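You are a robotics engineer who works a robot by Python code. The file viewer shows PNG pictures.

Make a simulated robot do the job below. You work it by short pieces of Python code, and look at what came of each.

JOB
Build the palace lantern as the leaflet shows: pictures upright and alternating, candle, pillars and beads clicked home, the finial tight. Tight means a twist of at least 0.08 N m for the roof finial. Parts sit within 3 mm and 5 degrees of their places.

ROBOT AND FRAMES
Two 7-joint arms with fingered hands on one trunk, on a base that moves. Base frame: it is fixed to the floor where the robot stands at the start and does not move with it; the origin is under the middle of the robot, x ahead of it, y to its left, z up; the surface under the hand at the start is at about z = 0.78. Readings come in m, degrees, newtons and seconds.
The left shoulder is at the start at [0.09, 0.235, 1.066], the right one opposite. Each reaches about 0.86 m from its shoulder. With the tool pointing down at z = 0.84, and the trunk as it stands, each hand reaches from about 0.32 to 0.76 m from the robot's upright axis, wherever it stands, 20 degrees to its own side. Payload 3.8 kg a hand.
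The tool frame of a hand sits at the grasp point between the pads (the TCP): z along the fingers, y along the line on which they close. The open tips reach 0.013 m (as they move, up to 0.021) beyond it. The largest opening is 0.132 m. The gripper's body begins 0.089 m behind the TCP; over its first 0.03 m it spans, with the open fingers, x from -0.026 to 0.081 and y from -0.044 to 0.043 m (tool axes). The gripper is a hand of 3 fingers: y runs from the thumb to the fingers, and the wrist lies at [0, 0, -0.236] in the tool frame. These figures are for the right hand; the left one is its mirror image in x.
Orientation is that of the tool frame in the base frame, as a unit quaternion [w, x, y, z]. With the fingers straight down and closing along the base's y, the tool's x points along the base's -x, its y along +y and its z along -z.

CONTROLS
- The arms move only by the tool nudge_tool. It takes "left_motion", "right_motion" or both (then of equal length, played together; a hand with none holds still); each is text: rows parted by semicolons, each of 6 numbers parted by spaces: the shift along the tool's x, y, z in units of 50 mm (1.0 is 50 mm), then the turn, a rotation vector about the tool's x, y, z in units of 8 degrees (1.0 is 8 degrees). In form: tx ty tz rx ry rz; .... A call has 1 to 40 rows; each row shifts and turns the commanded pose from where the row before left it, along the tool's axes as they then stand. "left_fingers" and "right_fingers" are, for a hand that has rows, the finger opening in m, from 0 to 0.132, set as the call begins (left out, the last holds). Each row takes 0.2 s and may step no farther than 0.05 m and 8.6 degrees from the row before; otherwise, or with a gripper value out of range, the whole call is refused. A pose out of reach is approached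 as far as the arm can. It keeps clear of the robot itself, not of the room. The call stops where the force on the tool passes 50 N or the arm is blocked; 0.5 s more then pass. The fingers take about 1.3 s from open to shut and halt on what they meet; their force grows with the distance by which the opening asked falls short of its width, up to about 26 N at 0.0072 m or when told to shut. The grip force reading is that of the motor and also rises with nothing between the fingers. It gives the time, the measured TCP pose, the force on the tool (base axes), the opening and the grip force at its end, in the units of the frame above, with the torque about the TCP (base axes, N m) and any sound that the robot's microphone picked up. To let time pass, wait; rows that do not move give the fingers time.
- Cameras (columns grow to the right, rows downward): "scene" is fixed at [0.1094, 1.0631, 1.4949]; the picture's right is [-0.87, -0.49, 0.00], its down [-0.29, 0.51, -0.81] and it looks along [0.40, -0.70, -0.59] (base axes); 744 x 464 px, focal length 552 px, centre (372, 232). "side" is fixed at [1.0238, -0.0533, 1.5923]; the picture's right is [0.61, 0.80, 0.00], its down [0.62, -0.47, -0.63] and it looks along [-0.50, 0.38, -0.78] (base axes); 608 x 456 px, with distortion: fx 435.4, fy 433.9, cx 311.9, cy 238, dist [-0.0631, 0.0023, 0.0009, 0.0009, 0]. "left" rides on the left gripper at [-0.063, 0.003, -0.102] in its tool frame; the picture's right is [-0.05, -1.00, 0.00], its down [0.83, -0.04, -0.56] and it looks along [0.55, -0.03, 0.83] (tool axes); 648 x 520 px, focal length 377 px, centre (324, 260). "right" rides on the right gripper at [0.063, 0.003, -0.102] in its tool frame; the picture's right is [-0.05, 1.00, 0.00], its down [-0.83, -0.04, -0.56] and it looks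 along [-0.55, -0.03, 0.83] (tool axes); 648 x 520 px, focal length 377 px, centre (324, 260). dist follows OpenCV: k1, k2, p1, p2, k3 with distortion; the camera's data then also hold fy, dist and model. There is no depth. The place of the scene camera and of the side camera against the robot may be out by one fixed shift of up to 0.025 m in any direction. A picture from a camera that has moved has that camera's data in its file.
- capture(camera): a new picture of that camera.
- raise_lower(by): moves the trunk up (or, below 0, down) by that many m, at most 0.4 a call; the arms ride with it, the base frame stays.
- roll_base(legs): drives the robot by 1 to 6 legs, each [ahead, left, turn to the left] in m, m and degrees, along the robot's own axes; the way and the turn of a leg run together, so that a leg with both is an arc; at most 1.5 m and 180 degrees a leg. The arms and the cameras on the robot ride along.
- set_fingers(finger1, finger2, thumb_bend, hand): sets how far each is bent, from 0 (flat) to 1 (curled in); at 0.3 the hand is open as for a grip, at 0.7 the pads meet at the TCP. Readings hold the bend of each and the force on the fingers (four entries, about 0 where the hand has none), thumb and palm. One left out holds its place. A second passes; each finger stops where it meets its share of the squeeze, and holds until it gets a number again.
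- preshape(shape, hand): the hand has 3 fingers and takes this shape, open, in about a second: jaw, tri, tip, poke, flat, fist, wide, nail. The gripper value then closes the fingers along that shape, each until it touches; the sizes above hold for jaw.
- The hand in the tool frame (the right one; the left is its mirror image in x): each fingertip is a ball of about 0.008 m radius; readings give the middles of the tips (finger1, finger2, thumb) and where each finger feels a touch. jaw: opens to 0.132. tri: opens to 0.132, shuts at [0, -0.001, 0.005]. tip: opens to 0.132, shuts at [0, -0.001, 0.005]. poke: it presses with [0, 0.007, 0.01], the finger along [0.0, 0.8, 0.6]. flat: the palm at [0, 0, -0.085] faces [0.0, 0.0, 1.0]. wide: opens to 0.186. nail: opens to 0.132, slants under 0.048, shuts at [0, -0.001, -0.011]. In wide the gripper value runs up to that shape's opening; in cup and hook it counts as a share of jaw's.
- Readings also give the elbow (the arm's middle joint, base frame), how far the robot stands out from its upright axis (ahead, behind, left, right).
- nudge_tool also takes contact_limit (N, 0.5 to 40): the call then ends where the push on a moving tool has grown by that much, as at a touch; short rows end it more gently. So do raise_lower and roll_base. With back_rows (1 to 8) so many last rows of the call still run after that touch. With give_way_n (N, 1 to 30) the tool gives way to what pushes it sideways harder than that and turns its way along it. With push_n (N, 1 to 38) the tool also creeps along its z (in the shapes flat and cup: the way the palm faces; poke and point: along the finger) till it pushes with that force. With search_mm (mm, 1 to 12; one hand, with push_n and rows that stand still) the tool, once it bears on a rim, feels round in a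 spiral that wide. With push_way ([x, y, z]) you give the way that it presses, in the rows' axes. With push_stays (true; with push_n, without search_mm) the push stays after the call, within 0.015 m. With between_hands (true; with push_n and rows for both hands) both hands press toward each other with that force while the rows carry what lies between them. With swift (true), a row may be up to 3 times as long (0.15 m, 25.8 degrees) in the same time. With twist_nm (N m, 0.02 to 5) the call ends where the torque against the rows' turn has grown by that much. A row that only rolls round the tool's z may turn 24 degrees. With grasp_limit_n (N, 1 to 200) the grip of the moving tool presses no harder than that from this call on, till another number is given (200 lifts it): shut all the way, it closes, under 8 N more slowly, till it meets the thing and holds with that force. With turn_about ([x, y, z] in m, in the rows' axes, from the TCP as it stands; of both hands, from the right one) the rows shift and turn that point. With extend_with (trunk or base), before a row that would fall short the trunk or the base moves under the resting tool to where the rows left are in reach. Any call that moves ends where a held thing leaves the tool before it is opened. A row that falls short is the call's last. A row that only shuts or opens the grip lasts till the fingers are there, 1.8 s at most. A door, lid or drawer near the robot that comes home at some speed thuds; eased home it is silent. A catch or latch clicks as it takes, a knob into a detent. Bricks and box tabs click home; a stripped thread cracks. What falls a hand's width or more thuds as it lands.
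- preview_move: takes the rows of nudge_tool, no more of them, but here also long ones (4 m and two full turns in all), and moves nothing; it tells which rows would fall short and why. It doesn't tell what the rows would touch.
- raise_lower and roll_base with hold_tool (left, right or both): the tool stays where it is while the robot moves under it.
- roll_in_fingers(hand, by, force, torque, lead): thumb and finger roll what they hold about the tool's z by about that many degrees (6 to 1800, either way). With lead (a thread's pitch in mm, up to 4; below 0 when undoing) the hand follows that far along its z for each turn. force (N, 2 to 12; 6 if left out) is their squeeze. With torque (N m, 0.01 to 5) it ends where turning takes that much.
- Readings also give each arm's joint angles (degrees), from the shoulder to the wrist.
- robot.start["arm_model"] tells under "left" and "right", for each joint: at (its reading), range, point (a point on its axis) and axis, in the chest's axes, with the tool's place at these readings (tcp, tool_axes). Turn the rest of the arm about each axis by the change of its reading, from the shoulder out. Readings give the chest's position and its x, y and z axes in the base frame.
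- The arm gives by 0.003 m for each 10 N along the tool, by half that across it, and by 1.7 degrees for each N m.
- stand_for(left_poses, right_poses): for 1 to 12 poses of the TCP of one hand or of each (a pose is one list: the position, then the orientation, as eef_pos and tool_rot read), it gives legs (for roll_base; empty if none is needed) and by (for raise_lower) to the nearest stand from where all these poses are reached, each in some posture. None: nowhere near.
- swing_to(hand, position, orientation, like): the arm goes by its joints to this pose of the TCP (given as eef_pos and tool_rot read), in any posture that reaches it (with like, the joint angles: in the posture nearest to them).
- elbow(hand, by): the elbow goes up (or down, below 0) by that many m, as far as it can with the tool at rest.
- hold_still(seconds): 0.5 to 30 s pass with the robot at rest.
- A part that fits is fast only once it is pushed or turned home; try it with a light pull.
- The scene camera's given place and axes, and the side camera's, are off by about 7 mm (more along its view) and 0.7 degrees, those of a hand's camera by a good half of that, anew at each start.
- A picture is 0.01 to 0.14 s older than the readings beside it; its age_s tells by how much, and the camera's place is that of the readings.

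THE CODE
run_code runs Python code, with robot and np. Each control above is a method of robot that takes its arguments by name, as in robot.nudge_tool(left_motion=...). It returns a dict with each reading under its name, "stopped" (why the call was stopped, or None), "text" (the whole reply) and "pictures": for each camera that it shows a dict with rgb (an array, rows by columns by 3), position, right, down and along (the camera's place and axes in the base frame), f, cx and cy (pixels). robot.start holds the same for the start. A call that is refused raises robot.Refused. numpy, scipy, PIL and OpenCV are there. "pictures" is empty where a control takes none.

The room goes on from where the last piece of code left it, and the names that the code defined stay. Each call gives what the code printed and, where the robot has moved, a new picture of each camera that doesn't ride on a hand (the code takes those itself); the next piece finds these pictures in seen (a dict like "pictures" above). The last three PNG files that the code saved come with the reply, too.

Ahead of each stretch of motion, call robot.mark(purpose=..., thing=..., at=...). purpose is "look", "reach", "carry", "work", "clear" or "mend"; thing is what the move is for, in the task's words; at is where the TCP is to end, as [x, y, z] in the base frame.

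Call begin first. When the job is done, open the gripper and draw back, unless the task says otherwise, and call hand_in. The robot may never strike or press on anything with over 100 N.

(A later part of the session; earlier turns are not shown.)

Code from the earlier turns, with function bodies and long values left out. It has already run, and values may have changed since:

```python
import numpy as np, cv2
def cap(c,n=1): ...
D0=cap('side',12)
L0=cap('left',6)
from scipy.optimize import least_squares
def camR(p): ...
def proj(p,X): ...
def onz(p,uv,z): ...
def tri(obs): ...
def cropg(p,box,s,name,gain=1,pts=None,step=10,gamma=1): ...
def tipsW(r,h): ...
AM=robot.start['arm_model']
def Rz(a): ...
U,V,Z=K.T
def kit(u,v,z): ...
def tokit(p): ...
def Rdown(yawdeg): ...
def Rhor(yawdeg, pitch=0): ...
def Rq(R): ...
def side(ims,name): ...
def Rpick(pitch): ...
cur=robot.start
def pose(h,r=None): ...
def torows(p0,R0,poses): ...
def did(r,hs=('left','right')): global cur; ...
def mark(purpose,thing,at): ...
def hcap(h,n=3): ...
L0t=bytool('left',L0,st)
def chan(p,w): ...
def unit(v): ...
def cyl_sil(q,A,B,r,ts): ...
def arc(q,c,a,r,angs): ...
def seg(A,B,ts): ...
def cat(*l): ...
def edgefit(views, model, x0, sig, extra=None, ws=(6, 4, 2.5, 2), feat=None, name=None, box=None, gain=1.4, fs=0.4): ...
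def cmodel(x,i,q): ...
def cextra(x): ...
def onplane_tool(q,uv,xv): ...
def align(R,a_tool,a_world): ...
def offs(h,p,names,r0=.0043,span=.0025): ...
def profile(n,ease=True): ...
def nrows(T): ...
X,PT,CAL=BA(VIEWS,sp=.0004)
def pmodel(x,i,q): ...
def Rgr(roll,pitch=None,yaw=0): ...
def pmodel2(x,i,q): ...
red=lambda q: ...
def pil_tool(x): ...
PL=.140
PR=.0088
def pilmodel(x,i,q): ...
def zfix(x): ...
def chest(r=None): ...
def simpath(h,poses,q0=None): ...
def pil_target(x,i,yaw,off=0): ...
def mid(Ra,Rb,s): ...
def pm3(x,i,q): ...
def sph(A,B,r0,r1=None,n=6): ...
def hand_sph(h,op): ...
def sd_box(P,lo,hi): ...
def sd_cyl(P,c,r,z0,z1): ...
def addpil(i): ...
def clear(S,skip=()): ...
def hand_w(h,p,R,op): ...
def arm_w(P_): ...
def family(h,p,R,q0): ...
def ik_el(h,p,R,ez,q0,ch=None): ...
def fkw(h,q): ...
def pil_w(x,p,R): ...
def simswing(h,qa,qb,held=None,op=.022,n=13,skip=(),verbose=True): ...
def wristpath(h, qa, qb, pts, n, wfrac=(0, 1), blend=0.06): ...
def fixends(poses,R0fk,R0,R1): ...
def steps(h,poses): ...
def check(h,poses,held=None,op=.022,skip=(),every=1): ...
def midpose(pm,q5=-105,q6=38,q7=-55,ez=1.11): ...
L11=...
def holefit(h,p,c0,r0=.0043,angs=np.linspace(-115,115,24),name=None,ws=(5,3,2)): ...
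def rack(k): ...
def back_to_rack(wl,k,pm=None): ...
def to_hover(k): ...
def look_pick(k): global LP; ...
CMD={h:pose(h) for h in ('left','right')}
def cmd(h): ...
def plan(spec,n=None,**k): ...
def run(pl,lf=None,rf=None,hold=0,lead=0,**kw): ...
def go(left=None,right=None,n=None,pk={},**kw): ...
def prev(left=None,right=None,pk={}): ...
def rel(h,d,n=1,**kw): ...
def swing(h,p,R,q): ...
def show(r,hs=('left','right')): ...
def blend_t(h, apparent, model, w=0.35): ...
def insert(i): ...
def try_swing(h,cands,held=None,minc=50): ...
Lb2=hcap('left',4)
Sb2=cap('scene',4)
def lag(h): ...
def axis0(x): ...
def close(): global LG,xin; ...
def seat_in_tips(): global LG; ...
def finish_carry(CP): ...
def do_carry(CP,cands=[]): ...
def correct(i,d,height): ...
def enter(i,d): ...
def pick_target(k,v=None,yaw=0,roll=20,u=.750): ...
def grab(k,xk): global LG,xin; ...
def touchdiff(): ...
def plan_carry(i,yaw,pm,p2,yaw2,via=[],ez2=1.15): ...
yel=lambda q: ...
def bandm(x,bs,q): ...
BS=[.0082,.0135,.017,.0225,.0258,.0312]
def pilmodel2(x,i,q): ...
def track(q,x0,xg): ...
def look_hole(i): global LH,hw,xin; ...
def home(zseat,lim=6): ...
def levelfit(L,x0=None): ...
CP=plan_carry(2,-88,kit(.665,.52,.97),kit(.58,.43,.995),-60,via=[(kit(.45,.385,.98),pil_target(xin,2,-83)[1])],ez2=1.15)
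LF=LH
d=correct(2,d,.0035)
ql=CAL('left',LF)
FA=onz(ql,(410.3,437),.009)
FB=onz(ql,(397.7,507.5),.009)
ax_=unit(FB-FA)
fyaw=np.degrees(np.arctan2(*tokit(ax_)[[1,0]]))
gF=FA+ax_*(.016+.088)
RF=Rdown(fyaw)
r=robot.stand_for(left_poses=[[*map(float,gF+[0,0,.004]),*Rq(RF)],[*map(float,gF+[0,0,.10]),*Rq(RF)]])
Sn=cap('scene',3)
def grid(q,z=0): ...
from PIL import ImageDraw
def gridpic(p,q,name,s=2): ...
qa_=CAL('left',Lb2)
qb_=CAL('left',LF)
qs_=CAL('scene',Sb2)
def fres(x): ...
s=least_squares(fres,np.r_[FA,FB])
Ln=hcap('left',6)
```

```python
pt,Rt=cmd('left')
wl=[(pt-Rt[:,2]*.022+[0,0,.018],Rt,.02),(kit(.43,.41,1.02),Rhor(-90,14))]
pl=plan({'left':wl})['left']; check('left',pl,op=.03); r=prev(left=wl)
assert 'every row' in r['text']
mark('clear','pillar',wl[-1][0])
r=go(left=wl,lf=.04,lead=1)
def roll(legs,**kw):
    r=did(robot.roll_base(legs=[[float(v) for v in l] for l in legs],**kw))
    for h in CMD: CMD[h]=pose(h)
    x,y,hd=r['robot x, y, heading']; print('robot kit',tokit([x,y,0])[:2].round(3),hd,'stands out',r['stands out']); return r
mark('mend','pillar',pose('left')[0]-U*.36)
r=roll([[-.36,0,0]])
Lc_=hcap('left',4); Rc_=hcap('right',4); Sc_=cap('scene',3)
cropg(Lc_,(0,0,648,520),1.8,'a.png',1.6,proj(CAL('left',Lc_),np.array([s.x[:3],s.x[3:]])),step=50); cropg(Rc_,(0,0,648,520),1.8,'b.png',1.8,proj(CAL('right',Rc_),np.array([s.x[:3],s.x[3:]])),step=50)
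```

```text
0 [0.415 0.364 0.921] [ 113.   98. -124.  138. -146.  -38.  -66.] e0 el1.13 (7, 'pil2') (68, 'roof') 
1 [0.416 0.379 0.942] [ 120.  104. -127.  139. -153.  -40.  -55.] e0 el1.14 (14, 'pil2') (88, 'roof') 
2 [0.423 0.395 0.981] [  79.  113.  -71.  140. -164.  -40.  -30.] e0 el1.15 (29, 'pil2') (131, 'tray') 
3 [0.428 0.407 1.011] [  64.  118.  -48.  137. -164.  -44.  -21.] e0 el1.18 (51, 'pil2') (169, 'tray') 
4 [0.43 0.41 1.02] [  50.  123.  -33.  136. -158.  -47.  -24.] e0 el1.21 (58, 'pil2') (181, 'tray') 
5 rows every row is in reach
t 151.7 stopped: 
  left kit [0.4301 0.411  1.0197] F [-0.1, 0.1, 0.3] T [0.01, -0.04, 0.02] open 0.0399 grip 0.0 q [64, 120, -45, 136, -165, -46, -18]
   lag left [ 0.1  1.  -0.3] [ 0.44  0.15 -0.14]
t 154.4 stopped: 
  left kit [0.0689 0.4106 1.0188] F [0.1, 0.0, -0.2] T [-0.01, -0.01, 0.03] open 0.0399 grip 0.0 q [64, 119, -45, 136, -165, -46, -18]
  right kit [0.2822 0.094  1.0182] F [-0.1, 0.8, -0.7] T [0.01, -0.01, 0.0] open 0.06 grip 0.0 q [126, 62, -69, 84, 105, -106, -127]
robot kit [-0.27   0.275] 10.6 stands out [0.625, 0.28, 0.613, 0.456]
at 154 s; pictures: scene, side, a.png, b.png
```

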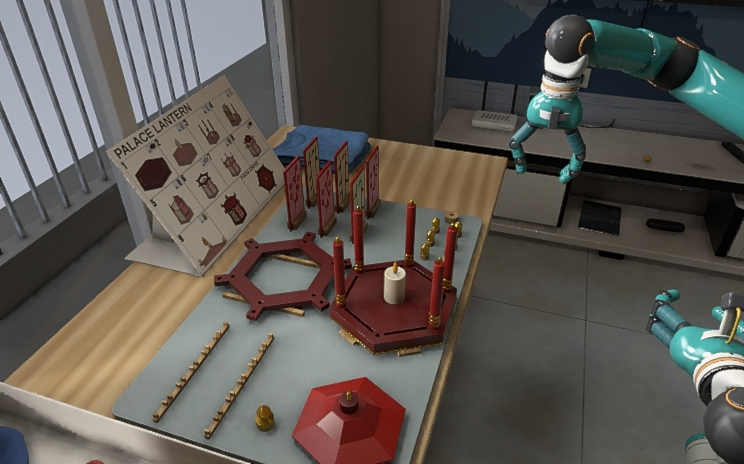

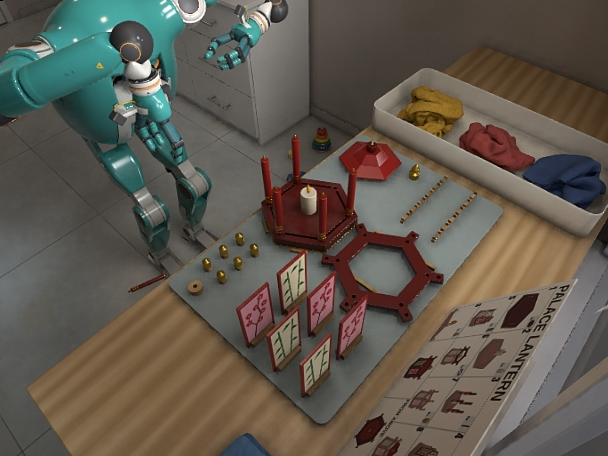

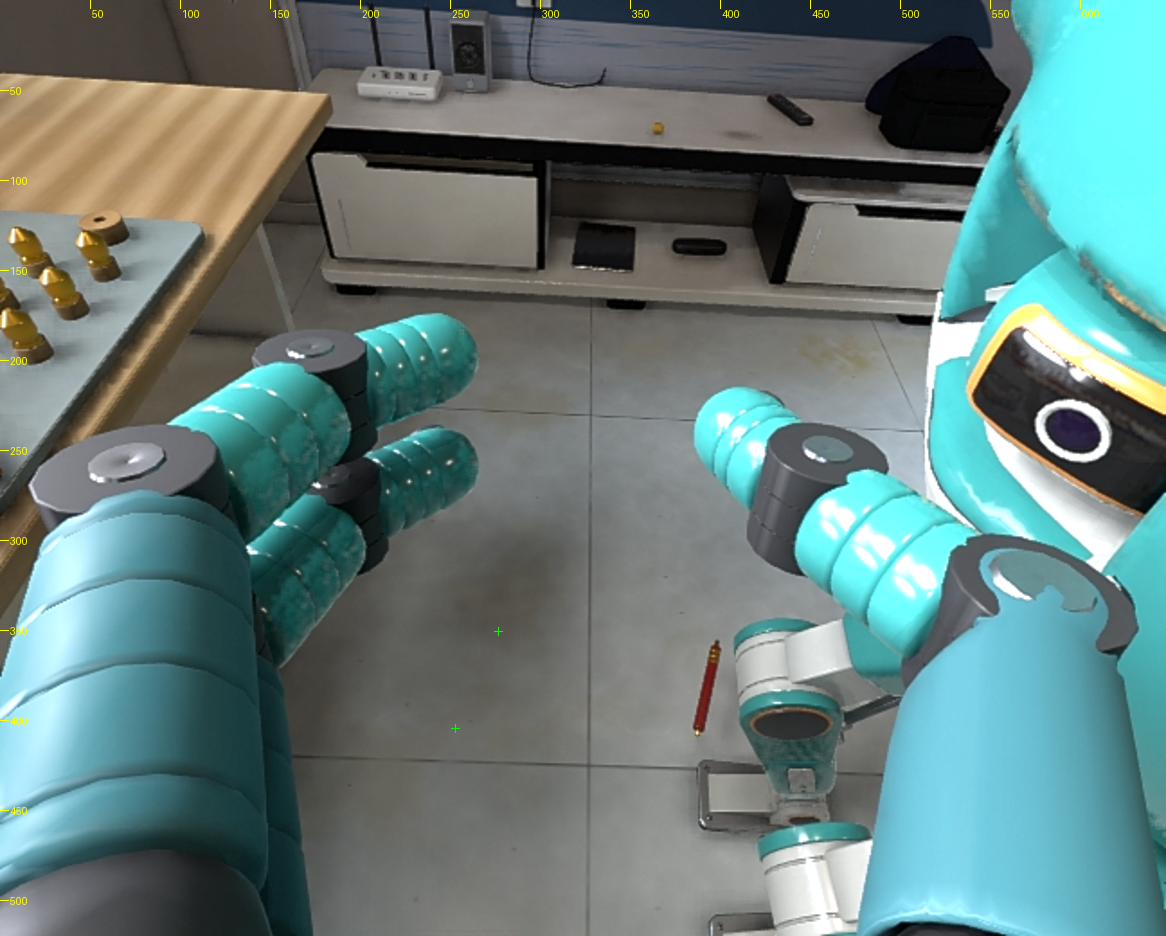

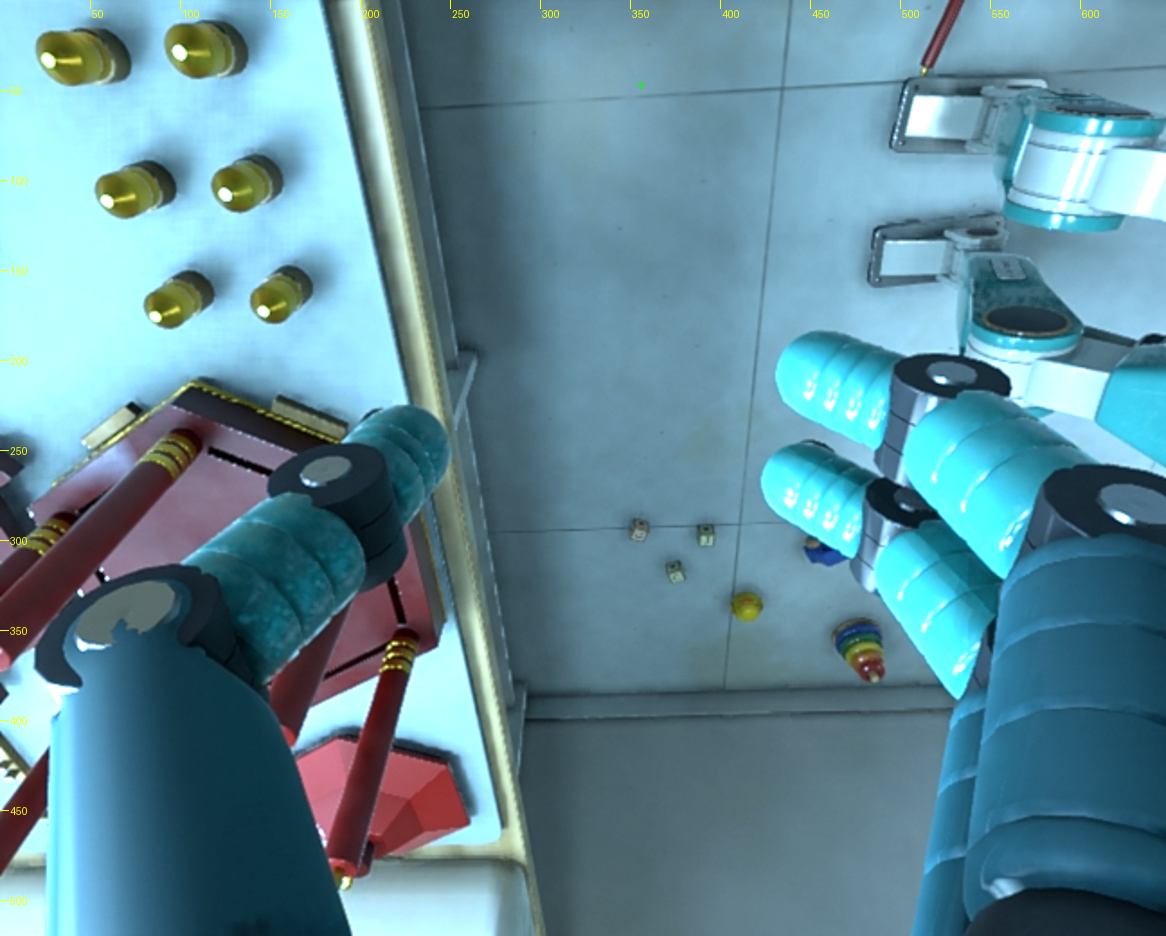

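```python
Dc_=cap('side',8)
side([cropg(Dc_,(120,265,180,305),10,None,2,step=5),cropg(Lc_,(375,350,410,415),10,None,2,step=5),cropg(Rc_,(500,0,545,50),10,None,2,step=5)],'a.png')
```

```text
at 154 s; pictures: a.png
```

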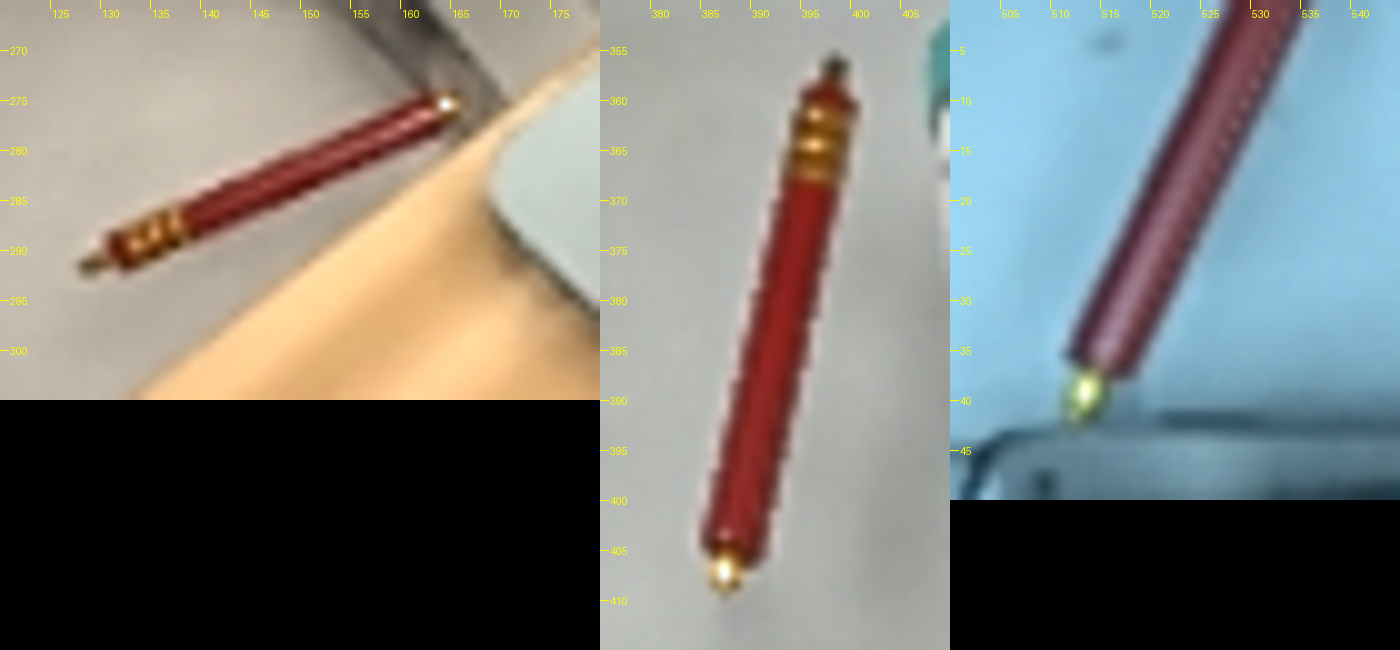

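```python
qd,ql,qr=CAL('side',Dc_),CAL('left',Lc_),CAL('right',Rc_)
FA,e1=tri([(qd,(127.7,291.9)),(ql,(398.5,355.6))]); FB,e2=tri([(qd,(166,274.7)),(ql,(387.2,409.2)),(qr,(512.3,42))])
print(tokit(FA),tokit(FB),np.linalg.norm(FA-FB),e1,e2)
x,y,hd=cur['robot x, y, heading']; RB=np.array([x,y,0]); print('rel',tokit(FA-RB),tokit(FB-RB))
ax_=unit((FB-FA)*[1,1,0]); fyaw=np.degrees(np.arctan2(*tokit(ax_)[[1,0]])); print(fyaw)
for h,yw in (('right',fyaw),('right',fyaw-180),('left',fyaw)):
    for s_ in (.104,.05):
        for dz in (.004,.03,.08):
            g=FA+ax_*s_+[0,0,dz]
            try: r=robot.stand_for(**{h+'_poses':[[*map(float,g),*Rq(Rdown(yw))]]}); print(h,round(yw),s_,dz,r['text'].replace('\n',' '))
            except robot.Refused as ex: print(ex)
```

```text
[-0.1959 -0.0426  0.104 ] [-0.1473  0.1159  0.1049] 0.1657847370747866 [array([0.26, 0.08]), array([ 0.25, -0.25])] [array([ 0.22, -0.09]), array([ 0.83, -0.43]), array([-0.95,  0.01])]
rel [ 0.0737 -0.3176  0.104 ] [ 0.1224 -0.1591  0.1049]
72.93014774498846
right 73 0.104 0.004 legs: [[-0.075, 0.075, 0.0]] by: -0.3
right 73 0.104 0.03 legs: [] by: -0.2
right 73 0.104 0.08 legs: [] by: -0.2
right 73 0.05 0.004 legs: [[0.0, 0.075, 0.0]] by: -0.3
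right 73 0.05 0.03 legs: [] by: -0.2
right 73 0.05 0.08 legs: [] by: -0.2
right -107 0.104 0.004 legs: [[-0.075, 0.0, 0.0]] by: -0.3
right -107 0.104 0.03 legs: [] by: -0.2
right -107 0.104 0.08 legs: [[-0.075, 0.0, 0.0]] by: -0.2
right -107 0.05 0.004 legs: [] by: -0.3
right -107 0.05 0.03 legs: [] by: -0.2
right -107 0.05 0.08 legs: [] by: -0.2
left 73 0.104 0.004 legs: [[-0.225, -0.225, 0.0]] by: -0.3
left 73 0.104 0.03 legs: [[-0.15, -0.15, 0.0]] by: -0.3
left 73 0.104 0.08 legs: [[-0.15, -0.15, 0.0]] by: -0.3
left 73 0.05 0.004 legs: [[-0.225, -0.3, 0.0]] by: -0.3
left 73 0.05 0.03 legs: [[-0.15, -0.15, 0.0], [0.0, 0.0, -15.0]] by: -0.3
left 73 0.05 0.08 legs: [[-0.15, -0.225, 0.0]] by: -0.3
at 154 s; pictures: scene, side
```

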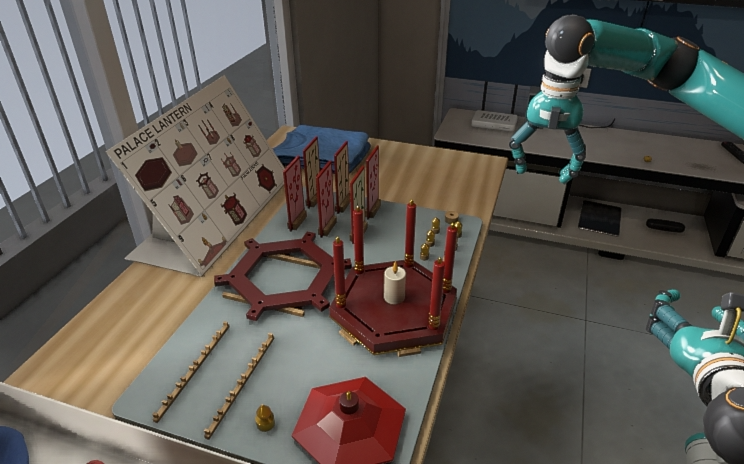

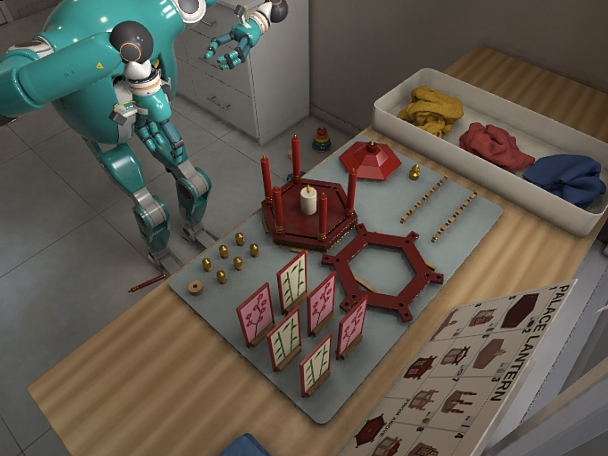

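```python
def RhorR(yaw,pitch=0): return Rhor(yaw,pitch)@Rz(np.pi)
ch_now=chest(); x,y,hd=cur['robot x, y, heading']; Cp1=Rz(-np.radians(hd))@(ch_now[0]-[x,y,0]); Ca1=Rz(-np.radians(hd))@ch_now[1]; print(Cp1)
def chest_at(u,v,hd=10.8,dz=0):
    Rh=Rz(np.radians(hd)); return kit(u,v,dz)+Rh@Cp1,Rh@Ca1
h1=PT['b1']
for zz in (.865,.91):
    print(zz,[(yaw,clear(hand_w('right',np.r_[h1[:2],zz],RhorR(yaw,3),.027),('table',))) for yaw in (-10,-20,-30,-40,-50,-60)])
rng=np.random.default_rng(0); lo,hi=np.array(AM['right']['range']).T
for stand in [(-.1,.275),(-.02,.275),(-.15,.45),(-.05,.45),(-.15,.6)]:
    for yaw in (-25,-38):
        p=np.r_[h1[:2],.87]; R=RhorR(yaw,3); best=[]
        for ez in (.92,1.0,1.08):
            for q0_ in ([90,20,-60,90,90,-60,0],[90,20,-60,90,-90,60,0],[90,20,-60,90,90,60,0],[90,20,-60,90,-90,-60,0],[90,20,-60,90,0,60,100],[90,20,-60,90,0,-60,-100]):
                q,e,m,P_=ik_el('right',p,R,ez,q0_,chest_at(*stand))
                if e<.5 and m>8: best.append((round(m),ez,q.round(0).tolist(),clear(arm_w(P_))))
        best.sort(reverse=True); print(stand,yaw,best[:2])
```

```text
[ 0.0436 -0.0037  1.0638]
0.865 [(-10, (9, 'pil2')), (-20, (15, 'pil2')), (-30, (20, 'base')), (-40, (20, 'base')), (-50, (21, 'base')), (-60, (11, 'roof'))]
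0.91 [(-10, (9, 'pil2')), (-20, (15, 'pil2')), (-30, (21, 'pil2')), (-40, (30, 'pil2')), (-50, (40, 'pil2')), (-60, (41, 'roof'))]
(-0.1, 0.275) -25 [(9, 0.92, [95.0, -11.0, -69.0, 53.0, 152.0, 106.0, 5.0], (90, 'table')), (9, 0.92, [95.0, -11.0, -69.0, 53.0, 152.0, 106.0, 5.0], (90, 'table'))]
(-0.1, 0.275) -38 []
(-0.02, 0.275) -25 []
(-0.02, 0.275) -38 []
(-0.15, 0.45) -25 [(9, 1.08, [123.0, 19.0, -118.0, 87.0, 29.0, -106.0, -134.0], (90, 'table')), (9, 1.08, [123.0, 19.0, -118.0, 87.0, -151.0, 106.0, 46.0], (90, 'table'))]
(-0.15, 0.45) -38 [(9, 1.08, [127.0, 8.0, -124.0, 72.0, 47.0, -106.0, -132.0], (72, 'table')), (9, 1.08, [127.0, 8.0, -124.0, 72.0, -133.0, 106.0, 48.0], (72, 'table'))]
(-0.05, 0.45) -25 []
(-0.05, 0.45) -38 []
(-0.15, 0.6) -25 [(9, 1.08, [117.0, 45.0, -117.0, 107.0, 11.0, -106.0, -136.0], (90, 'table')), (9, 1.0, [97.0, 49.0, -92.0, 107.0, -7.0, -106.0, -156.0], (90, 'table'))]
(-0.15, 0.6) -38 []
at 154 s; pictures: none, as the robot has not moved
```

```python
for stand in [(-.15,.55,-25),(-.12,.65,-30),(-.08,.68,-40),(-.15,.62,-15),(-.18,.5,-15)]:
    ch=chest_at(stand[0],stand[1],10.8+stand[2])
    for yaw in (-22,-32):
        p=np.r_[h1[:2],.87]; R=RhorR(yaw,3); best=[]
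        for ez in (.92,1.0,1.08):
            for q0_ in ([90,20,-60,90,90,-60,0],[90,20,-60,90,-90,60,0],[90,20,-60,90,150,60,0],[90,20,-60,90,0,-60,-140]):
                q,e,m,P_=ik_el('right',p,R,ez,q0_,ch)
                if e<.5 and m>8 and not any(np.abs(q-np.array(b[2])).max()<3 for b in best): best.append((round(m),ez,q.round(0).astype(int).tolist(),clear(arm_w(P_))[0]))
        best.sort(reverse=True); print(stand,yaw,best[:3])
qr=CAL('right',Rc_)
for uv in [(355,294),(375,317),(392,297),(415,337),(455,305),(350,398),(450,393)]: print(uv,tokit(onz(qr,uv,.01)).round(2))
```

```text
(-0.15, 0.55, -25) -22 [(26, 1.08, [128, 5, -121, 76, 20, -84, -136], 93), (15, 1.0, [110, 11, -97, 76, -4, -87, -157], 93)]
(-0.15, 0.55, -25) -32 [(18, 1.08, [131, -5, -128, 64, 37, -85, -135], 81), (18, 1.08, [131, -5, -128, 64, -143, 85, 45], 80), (15, 1.0, [112, 3, -98, 65, 3, -93, -157], 81)]
(-0.12, 0.65, -30) -22 [(29, 1.08, [124, 17, -118, 87, 7, -83, -138], 93), (14, 1.0, [107, 22, -96, 88, -10, -83, -158], 93)]
(-0.12, 0.65, -30) -32 [(27, 1.08, [126, 9, -120, 79, 20, -88, -137], 81), (15, 1.0, [109, 15, -96, 80, -3, -91, -157], 81)]
(-0.08, 0.68, -40) -22 [(30, 1.08, [125, 13, -117, 88, 3, -80, -137], 93), (14, 1.0, [108, 18, -97, 88, -12, -78, -158], 93), (8, 0.92, [92, 17, -78, 88, 156, 73, 4], 93)]
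(-0.08, 0.68, -40) -32 [(28, 1.08, [127, 5, -118, 81, 15, -86, -137], 81), (14, 1.0, [110, 11, -97, 82, -5, -88, -158], 81)]
(-0.15, 0.62, -15) -22 [(23, 1.08, [121, 30, -117, 95, 8, -92, -138], 93), (14, 1.0, [103, 35, -94, 95, -9, -92, -158], 93)]
(-0.15, 0.62, -15) -32 [(18, 1.08, [122, 23, -118, 87, 20, -97, -136], 81), (15, 1.0, [105, 28, -95, 87, -2, -100, -157], 81)]
(-0.18, 0.5, -15) -22 [(24, 1.08, [127, 7, -123, 73, 26, -86, -136], 93), (15, 1.0, [109, 14, -96, 73, -1, -91, -157], 93), (10, 1.08, [127, 7, -123, 73, -154, 86, 44], 93)]
(-0.18, 0.5, -15) -32 [(16, 1.0, [111, 5, -98, 60, 7, -95, -156], 81), (13, 1.08, [131, -5, -134, 60, 47, -84, -134], 81), (13, 1.08, [131, -5, -134, 60, -133, 84, 46], 80)]
(355, 294) [0.22 0.93 0.01]
(375, 317) [0.14 1.05 0.01]
(392, 297) [0.08 0.95 0.01]
(415, 337) [-0.03  1.17  0.01]
(455, 305) [-0.17  1.    0.01]
(350, 398) [0.25 1.55 0.01]
(450, 393) [-0.22  1.54  0.01]
at 154 s; pictures: none, as the robot has not moved
```

```python
x,y,hd=cur['robot x, y, heading']; RBk=tokit([x,y,0])
pL=kit(RBk[0]+.44,RBk[1]+.34,1.0); qL,e,m,P_=ik_el('left',pL,Rdown(0),1.13,[112,85,-65,105,-80,105,-50]); print(qL.round(0),e,m)
print(simswing('left',cur['left_joint angles'],qL,n=9))
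pt,Rt=cmd('right')
wr=[(kit(.16,-.03,.88),Rdown(10)),(kit(.0,-.09,.60),Rdown(-107))]
pl=plan({'right':wr})['right']; check('right',pl,op=.04,every=3); r=prev(right=wr)
```

```text
[ 95.  94. -39. 110. -72. 109. -44.] 3.348150705788119e-13 5.863370319766503
0.00 [0.068 0.409 1.02 ] [(305, 'pil2'), (339, 'tray')]
0.12 [0.172 0.421 1.052] [(231, 'pil2'), (334, 'tray')]
0.25 [0.257 0.46  1.072] [(191, 'pil2'), (332, 'tray')]
0.38 [0.313 0.512 1.074] [(191, 'pil2'), (334, 'tray')]
0.50 [0.338 0.561 1.056] [(202, 'tray'), (340, 'tray')]
0.62 [0.33  0.594 1.027] [(169, 'tray'), (349, 'tray')]
0.75 [0.294 0.61  1.   ] [(159, 'tray'), (361, 'tray')]
0.88 [0.237 0.613 0.989] [(179, 'tray'), (375, 'tray')]
1.00 [0.17  0.615 1.   ] [(233, 'tray'), (390, 'tray')]
(159, 'tray')
0 [0.275 0.087 1.011] [ 129.   65.  -76.   87.  108. -101. -123.] e0 el1.18 (187, 'pil3') (305, 'pil3') 
3 [0.239 0.05  0.969] [128.  76. -83. 101. 109. -94. -97.] e0 el1.18 (199, 'table') (311, 'pil3') 
6 [0.202 0.012 0.927] [125.  85. -86. 113. 107. -88. -73.] e0 el1.17 (197, 'table') (329, 'pil3') 
9 [ 0.165 -0.025  0.885] [121.  94. -89. 122. 103. -82. -51.] e0 el1.16 (215, 'table') (355, 'table') 
12 [ 0.131 -0.041  0.83 ] [116.  99. -94. 129.  96. -74. -25.] e0 el1.15 (221, 'table') (330, 'table') 
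15 [ 0.098 -0.053  0.772] [109. 101. -99. 134.  86. -65.   2.] e0 el1.14 (230, 'table') (315, 'table') 
18 [ 0.065 -0.066  0.714] [ 101.  100. -105.  136.   73.  -57.   31.] e0 el1.12 (251, 'table') (311, 'table') 
21 [ 0.032 -0.078  0.656] [  91.   98. -110.  134.   59.  -49.   62.] e0 el1.10 (285, 'table') (320, 'table') 
24 [ 0.002 -0.089  0.604] [  81.   93. -110.  131.   46.  -43.   91.] e0 el1.07 (324, 'table') (338, 'table') 
25 [-0.   -0.09  0.6 ] [  80.   93. -111.  131.   45.  -43.   94.] e0 el1.07 (328, 'table') (340, 'table') 
26 rows every row is in reach
at 154 s; pictures: scene, side
```

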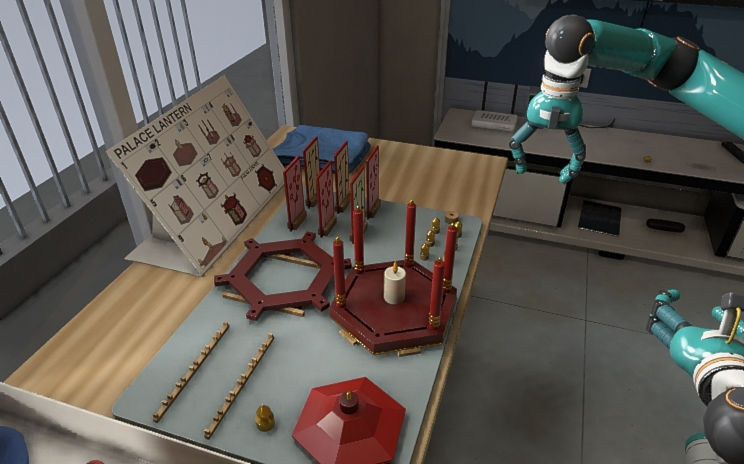

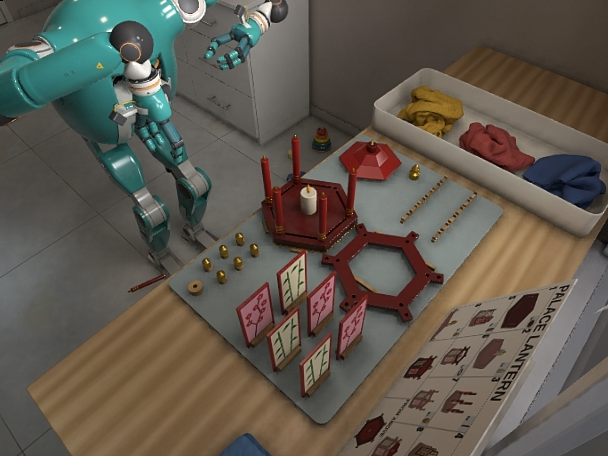

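```python
mark('clear','pillar',pL)
r=try_swing('left',[(pL,Rdown(0),1.18,[112,85,-65,105,-80,105,-50]),(pL,Rpick(-15),1.15,[112,85,-65,105,-80,95,-50])])
assert r is not None
mark('mend','pillar',FA+ax_*.05)
r=go(right=wr,rf=.034)
def lift_trunk(by,**kw):
    r=did(robot.raise_lower(by=by,**kw))
    for h in CMD: CMD[h]=pose(h)
    print('chest',tokit(r['chest position']).round(3),'pitch',np.degrees(np.arcsin(-r['chest axes'][0][2])).round(1),r['trunk travel left (down, up)'],r['stands out']); return r
r=lift_trunk(-.24)
Rd=hcap('right'); Dd=cap('side',4)
cropg(Rd,(0,0,648,520),1.8,'a.png',1.8,proj(CAL('right',Rd),np.array([FA,FB])),step=50)
```

```text
cand [0.17  0.615 1.   ] [134.  99. -86. 111. -68.  99. -48.] 16 (150, 'tray')
t 158.6 stopped: 
  left kit [0.1696 0.6128 1.0004] F [0.4, -0.9, 0.2] T [0.01, 0.03, 0.0] open 0.04 grip 0.0 q [128, 99, -78, 111, -68, 100, -47]
t 164.2 stopped: 
  right kit [-0.0007 -0.0903  0.5991] F [-1.1, -0.3, -0.3] T [0.02, -0.01, -0.02] open 0.0339 grip 0.0 q [66, 94, -94, 130, 47, -46, 89]
   lag right [-0.7 -0.3 -0.9] [ 0.1   0.06 -0.12]
t 168.2 stopped: 
  left kit [0.1702 0.6155 0.7601] F [-0.2, -0.4, 0.2] T [-0.01, 0.01, 0.04] open 0.04 grip 0.1 q [103, 108, -31, 120, -64, 107, -41]
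  right kit [-0.0001 -0.0901  0.3614] F [-0.3, -0.4, 0.5] T [0.0, 0.02, -0.01] open 0.0339 grip 0.2 q [37, 101, -55, 137, 39, -48, 92]
chest [-0.17   0.272  0.824] pitch 43.1 [-0.124, 0.357] [0.526, 0.305, 0.606, 0.631]
at 168 s; pictures: scene, side, a.png
```

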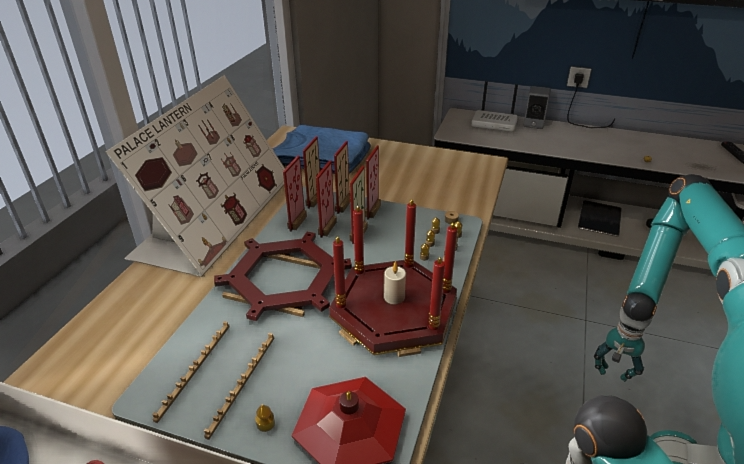

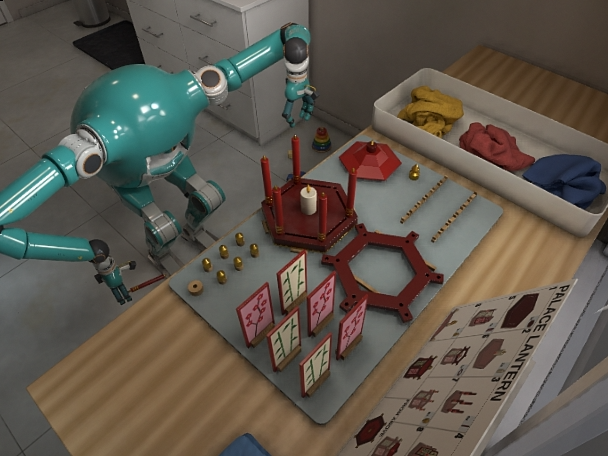

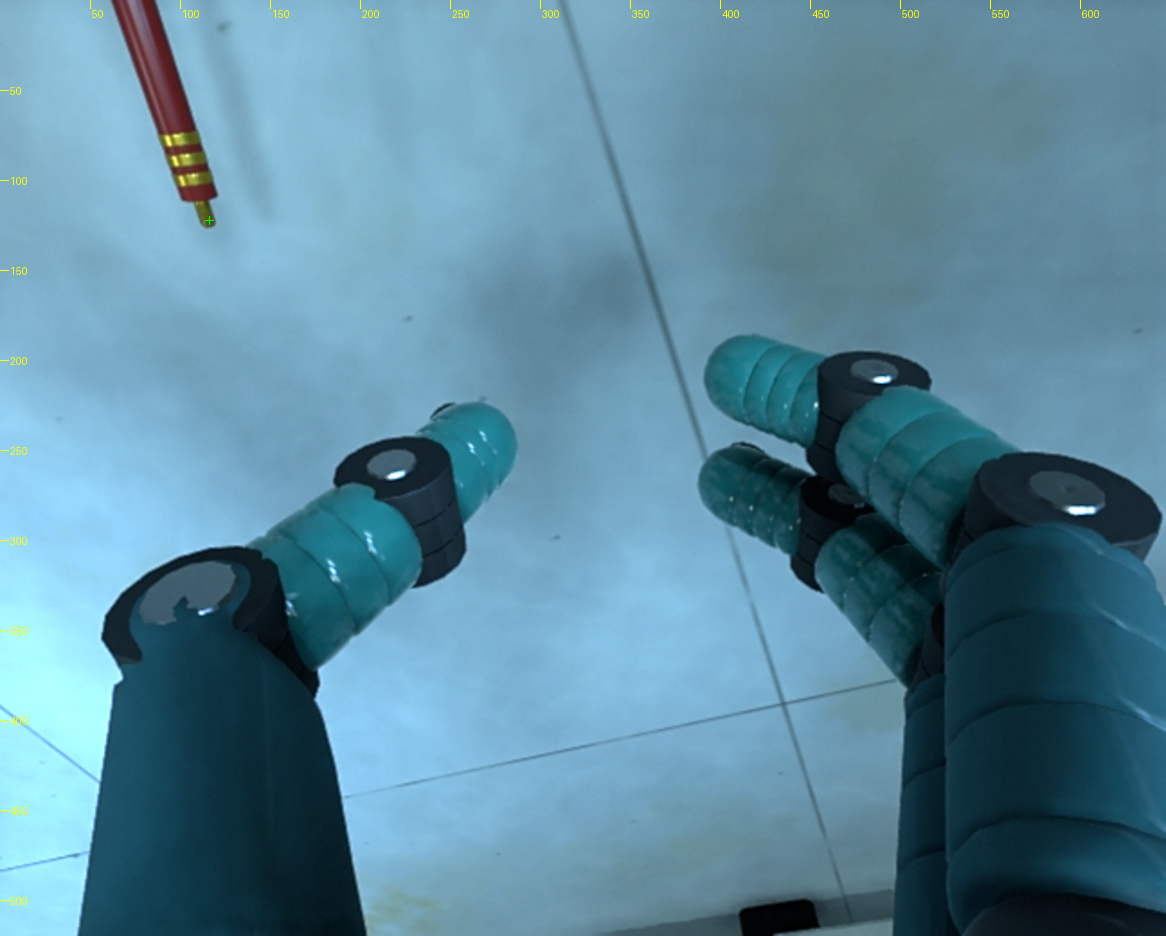

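```python
RF=Rdown(fyaw-180)
def prevtxt(h,w):
    pl=plan({h:w}); r=robot.preview_move(**{h+'_motion':'; '.join(torows(*cmd(h),pl[h]))}); return len(pl[h]),r['text'].split(f'\n{h} fingertips')[0].replace('\n',' | ')
for s_ in (.105,.09,.075,.06,.05):
    g=FA+ax_*s_+[0,0,.0035]
    print(s_,prevtxt('right',[(g+[0,0,.09],RF),(g+[0,0,.02],RF),(g,RF,.004)]))
g=FA+ax_*.09+[0,0,.0035]
for q_,e,P_ in simpath('right',plan({'right':[(g+[0,0,.09],RF),(g,RF)]})['right']): print(q_.round(0),round(e,1),tokit(P_[3]).round(2))
```

```text
0.105 (14, "right hand would fall short: row 7 (row 7: the arm would meet the robot's body; short by 0.04 m and 0.0 degrees; no clear posture reaches the last pose from here; it does with the base 0.0 m ahead and 0.1 to the left; with extend_with the robot looks for a place from which the rows are in reach)")
0.09 (14, 'every row is in reach')
0.075 (14, 'every row is in reach')
0.06 (14, 'every row is in reach')
0.05 (14, 'every row is in reach')
[ 35.  97. -55. 138.  34. -51.  95.] 0.0 [-0.08 -0.29  0.79]
[ 31.  89. -56. 137.  26. -56.  97.] 0.0 [-0.09 -0.28  0.75]
[ 29.  81. -58. 135.  18. -60.  98.] 0.0 [-0.11 -0.28  0.71]
[ 26.  73. -60. 132.  12. -63.  99.] 0.0 [-0.14 -0.26  0.67]
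[ 24.  66. -63. 128.   6. -64.  99.] 0.0 [-0.16 -0.25  0.64]
[ 23.  59. -65. 122.   0. -64. 100.] 0.0 [-0.18 -0.23  0.61]
[ 23.  54. -67. 115.  -3. -62. 101.] 0.0 [-0.19 -0.21  0.59]
[ 24.  49. -67. 105.  -4. -57. 101.] 0.0 [-0.19 -0.19  0.57]
[ 25.  46. -68.  97.  -4. -52. 100.] 0.0 [-0.19 -0.17  0.56]
[ 26.  45. -68.  95.  -4. -51. 100.] 0.0 [-0.19 -0.17  0.55]
at 168 s; pictures: scene, side
```

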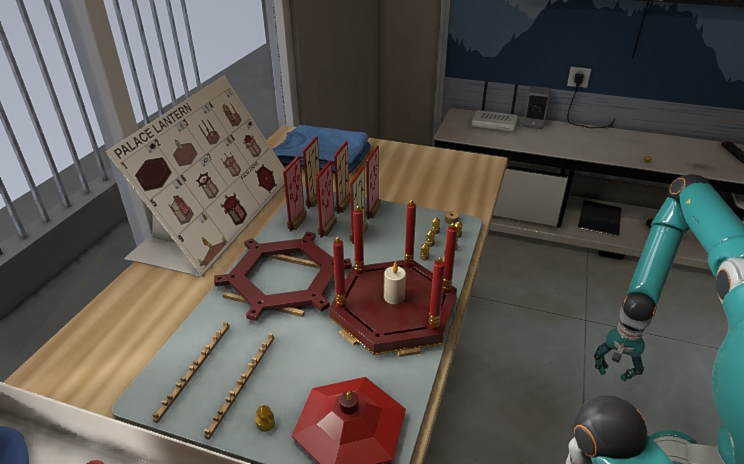

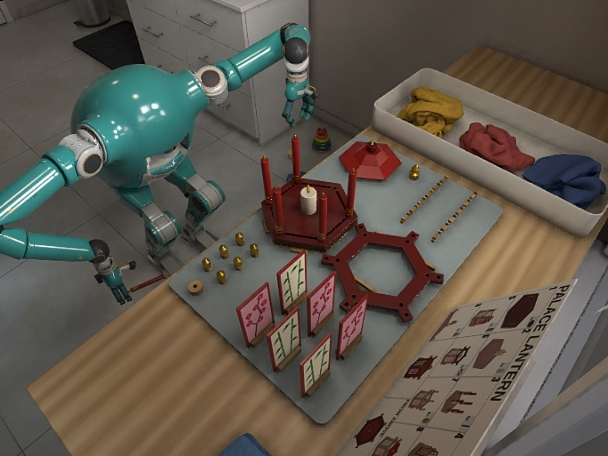

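```python
SG=.083
g=FA+ax_*SG+[0,0,.0037]
mark('mend','pillar',g)
wr=[(g+[0,0,.09],RF),(g+[0,0,.025],RF,.02)]
print(prevtxt('right',wr))
r=go(right=wr,rf=.025,hold=1)
Re=hcap('right'); De=cap('side',4)
def fmodel(x,i,q):
    a=np.array([np.cos(x[3]),np.sin(x[3]),0]); A=np.array([x[0],x[1],x[2]]); B=A+a*PL
    ts=[np.r_[.015,.03,np.linspace(.25,.6,8)],np.r_[.015,.03,np.linspace(.25,.85,12)]][i]
    return cat(cyl_sil(q,A,B,PR,ts),*[arc(q,A+a*b,a,.0092,[-35,-15,0,15,35]) for b in (BS[0],BS[2],BS[4])],arc(q,A+a*.0005,a,PR-.0003,[-70,-55,-40,40,55,70]))
redR=lambda q:np.dstack([chan(q,[1.6,-.8,-.8]),chan(q,[0,.9,-.9])])
x0=np.r_[FA+ax_*.016,np.arctan2(ax_[1],ax_[0])]
xf,sd_,e=edgefit([CAL('right',Rd),CAL('right',Re)],fmodel,x0,[.004,.004,.003,.03],feat=redR,ws=(12,7,4,2),name='b.png',gain=2); print(xf,x0,sd_,e)
cropg(Re,(0,0,648,520),1.6,'a.png',1.8,proj(CAL('right',Re),np.r_[fmodel(xf,1,CAL('right',Re))[0],tipsW(cur,'right')]),step=50); print(cur['right_fingertips'])
```

```text
(11, 'every row is in reach')
t 170.8 stopped: 
  right kit [-0.1717  0.0356  0.1307] F [0.0, 0.2, 0.7] T [0.0, 0.01, -0.04] open 0.0254 grip 0.0 q [26, 49, -69, 101, -4, -54, 102]
   lag right [-0.1 -1.2 -2. ] [-0.1  -0.06  0.11]
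[-0.1854 -0.0629  0.0992  1.4489] [-0.1827 -0.0626  0.104   1.4614] [0.0001 0.0001 0.0002 0.0015] 0.2171024127232422
[[0.0112, 0.0198, 0.0052], [-0.0117, 0.0205, 0.0052], [-0.0005, -0.0206, 0.0038]]
at 171 s; pictures: scene, side, b.png, a.png
```

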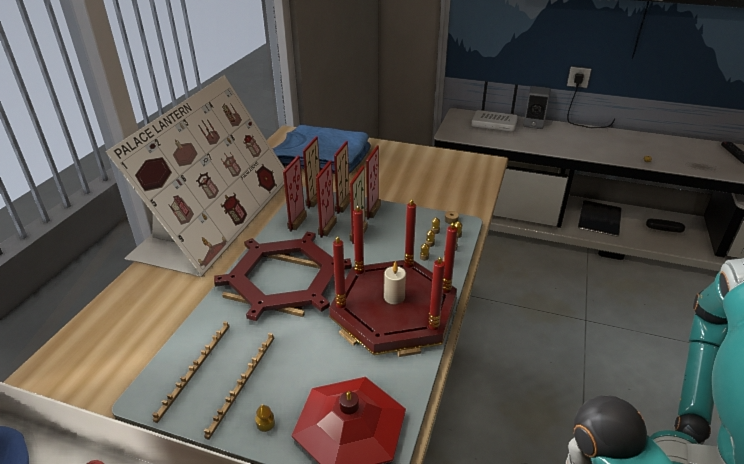

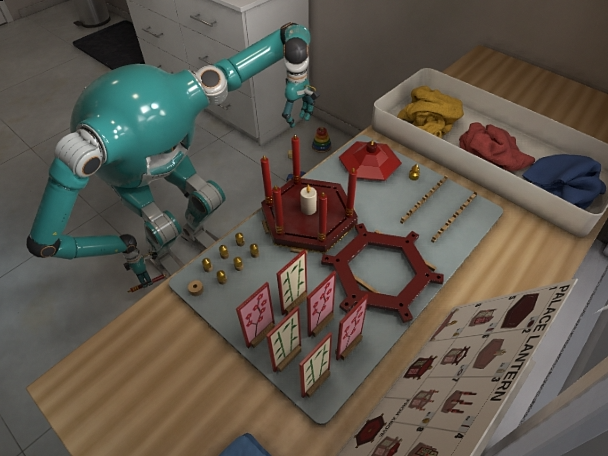

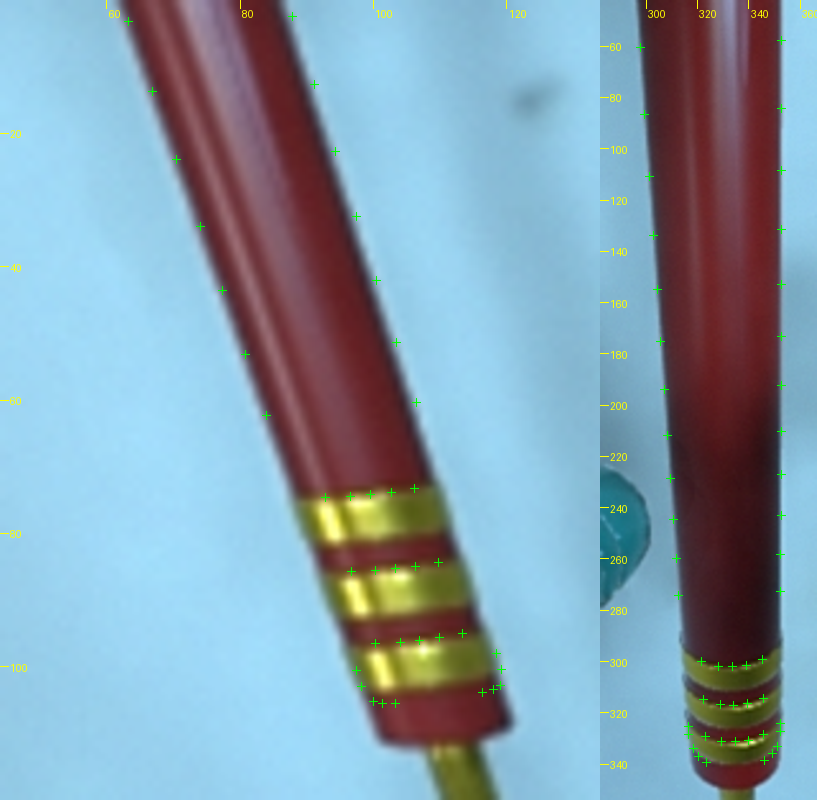

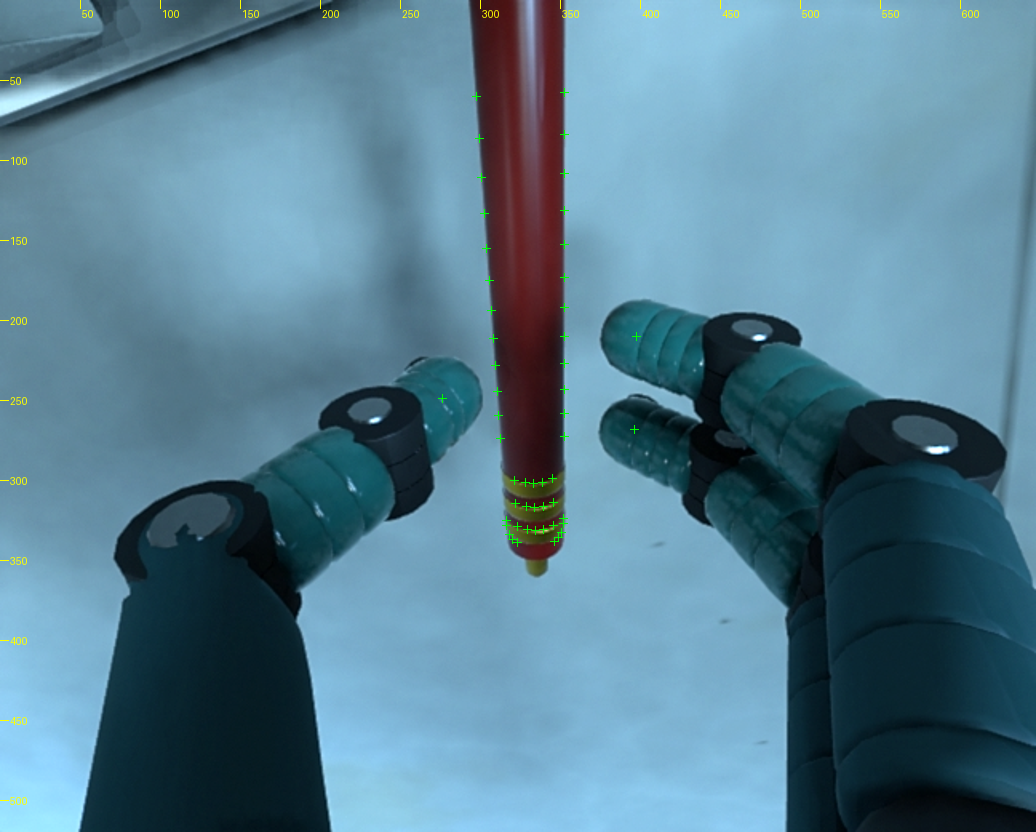

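```python
import inspect
print(PL,PR,BS,xf,FA,FB,ax_)
print(pose('right'))
from PIL import Image
Image.fromarray(Re['rgb']).resize((1296,1040)).save('a.png')
```

```text
0.14 0.0088 [0.0082, 0.0135, 0.017, 0.0225, 0.0258, 0.0312] [-0.1854 -0.0629  0.0992  1.4489] [-0.1845 -0.0785  0.104 ] [-0.1664  0.0863  0.1049] [0.1092 0.994  0.    ]
(array([-0.1753,  0.0028,  0.1307]), array([[ 0.1073,  0.9942,  0.0013],
       [ 0.9942, -0.1073, -0.0015],
       [-0.0013,  0.0015, -1.    ]]))
at 171 s; pictures: a.png
```

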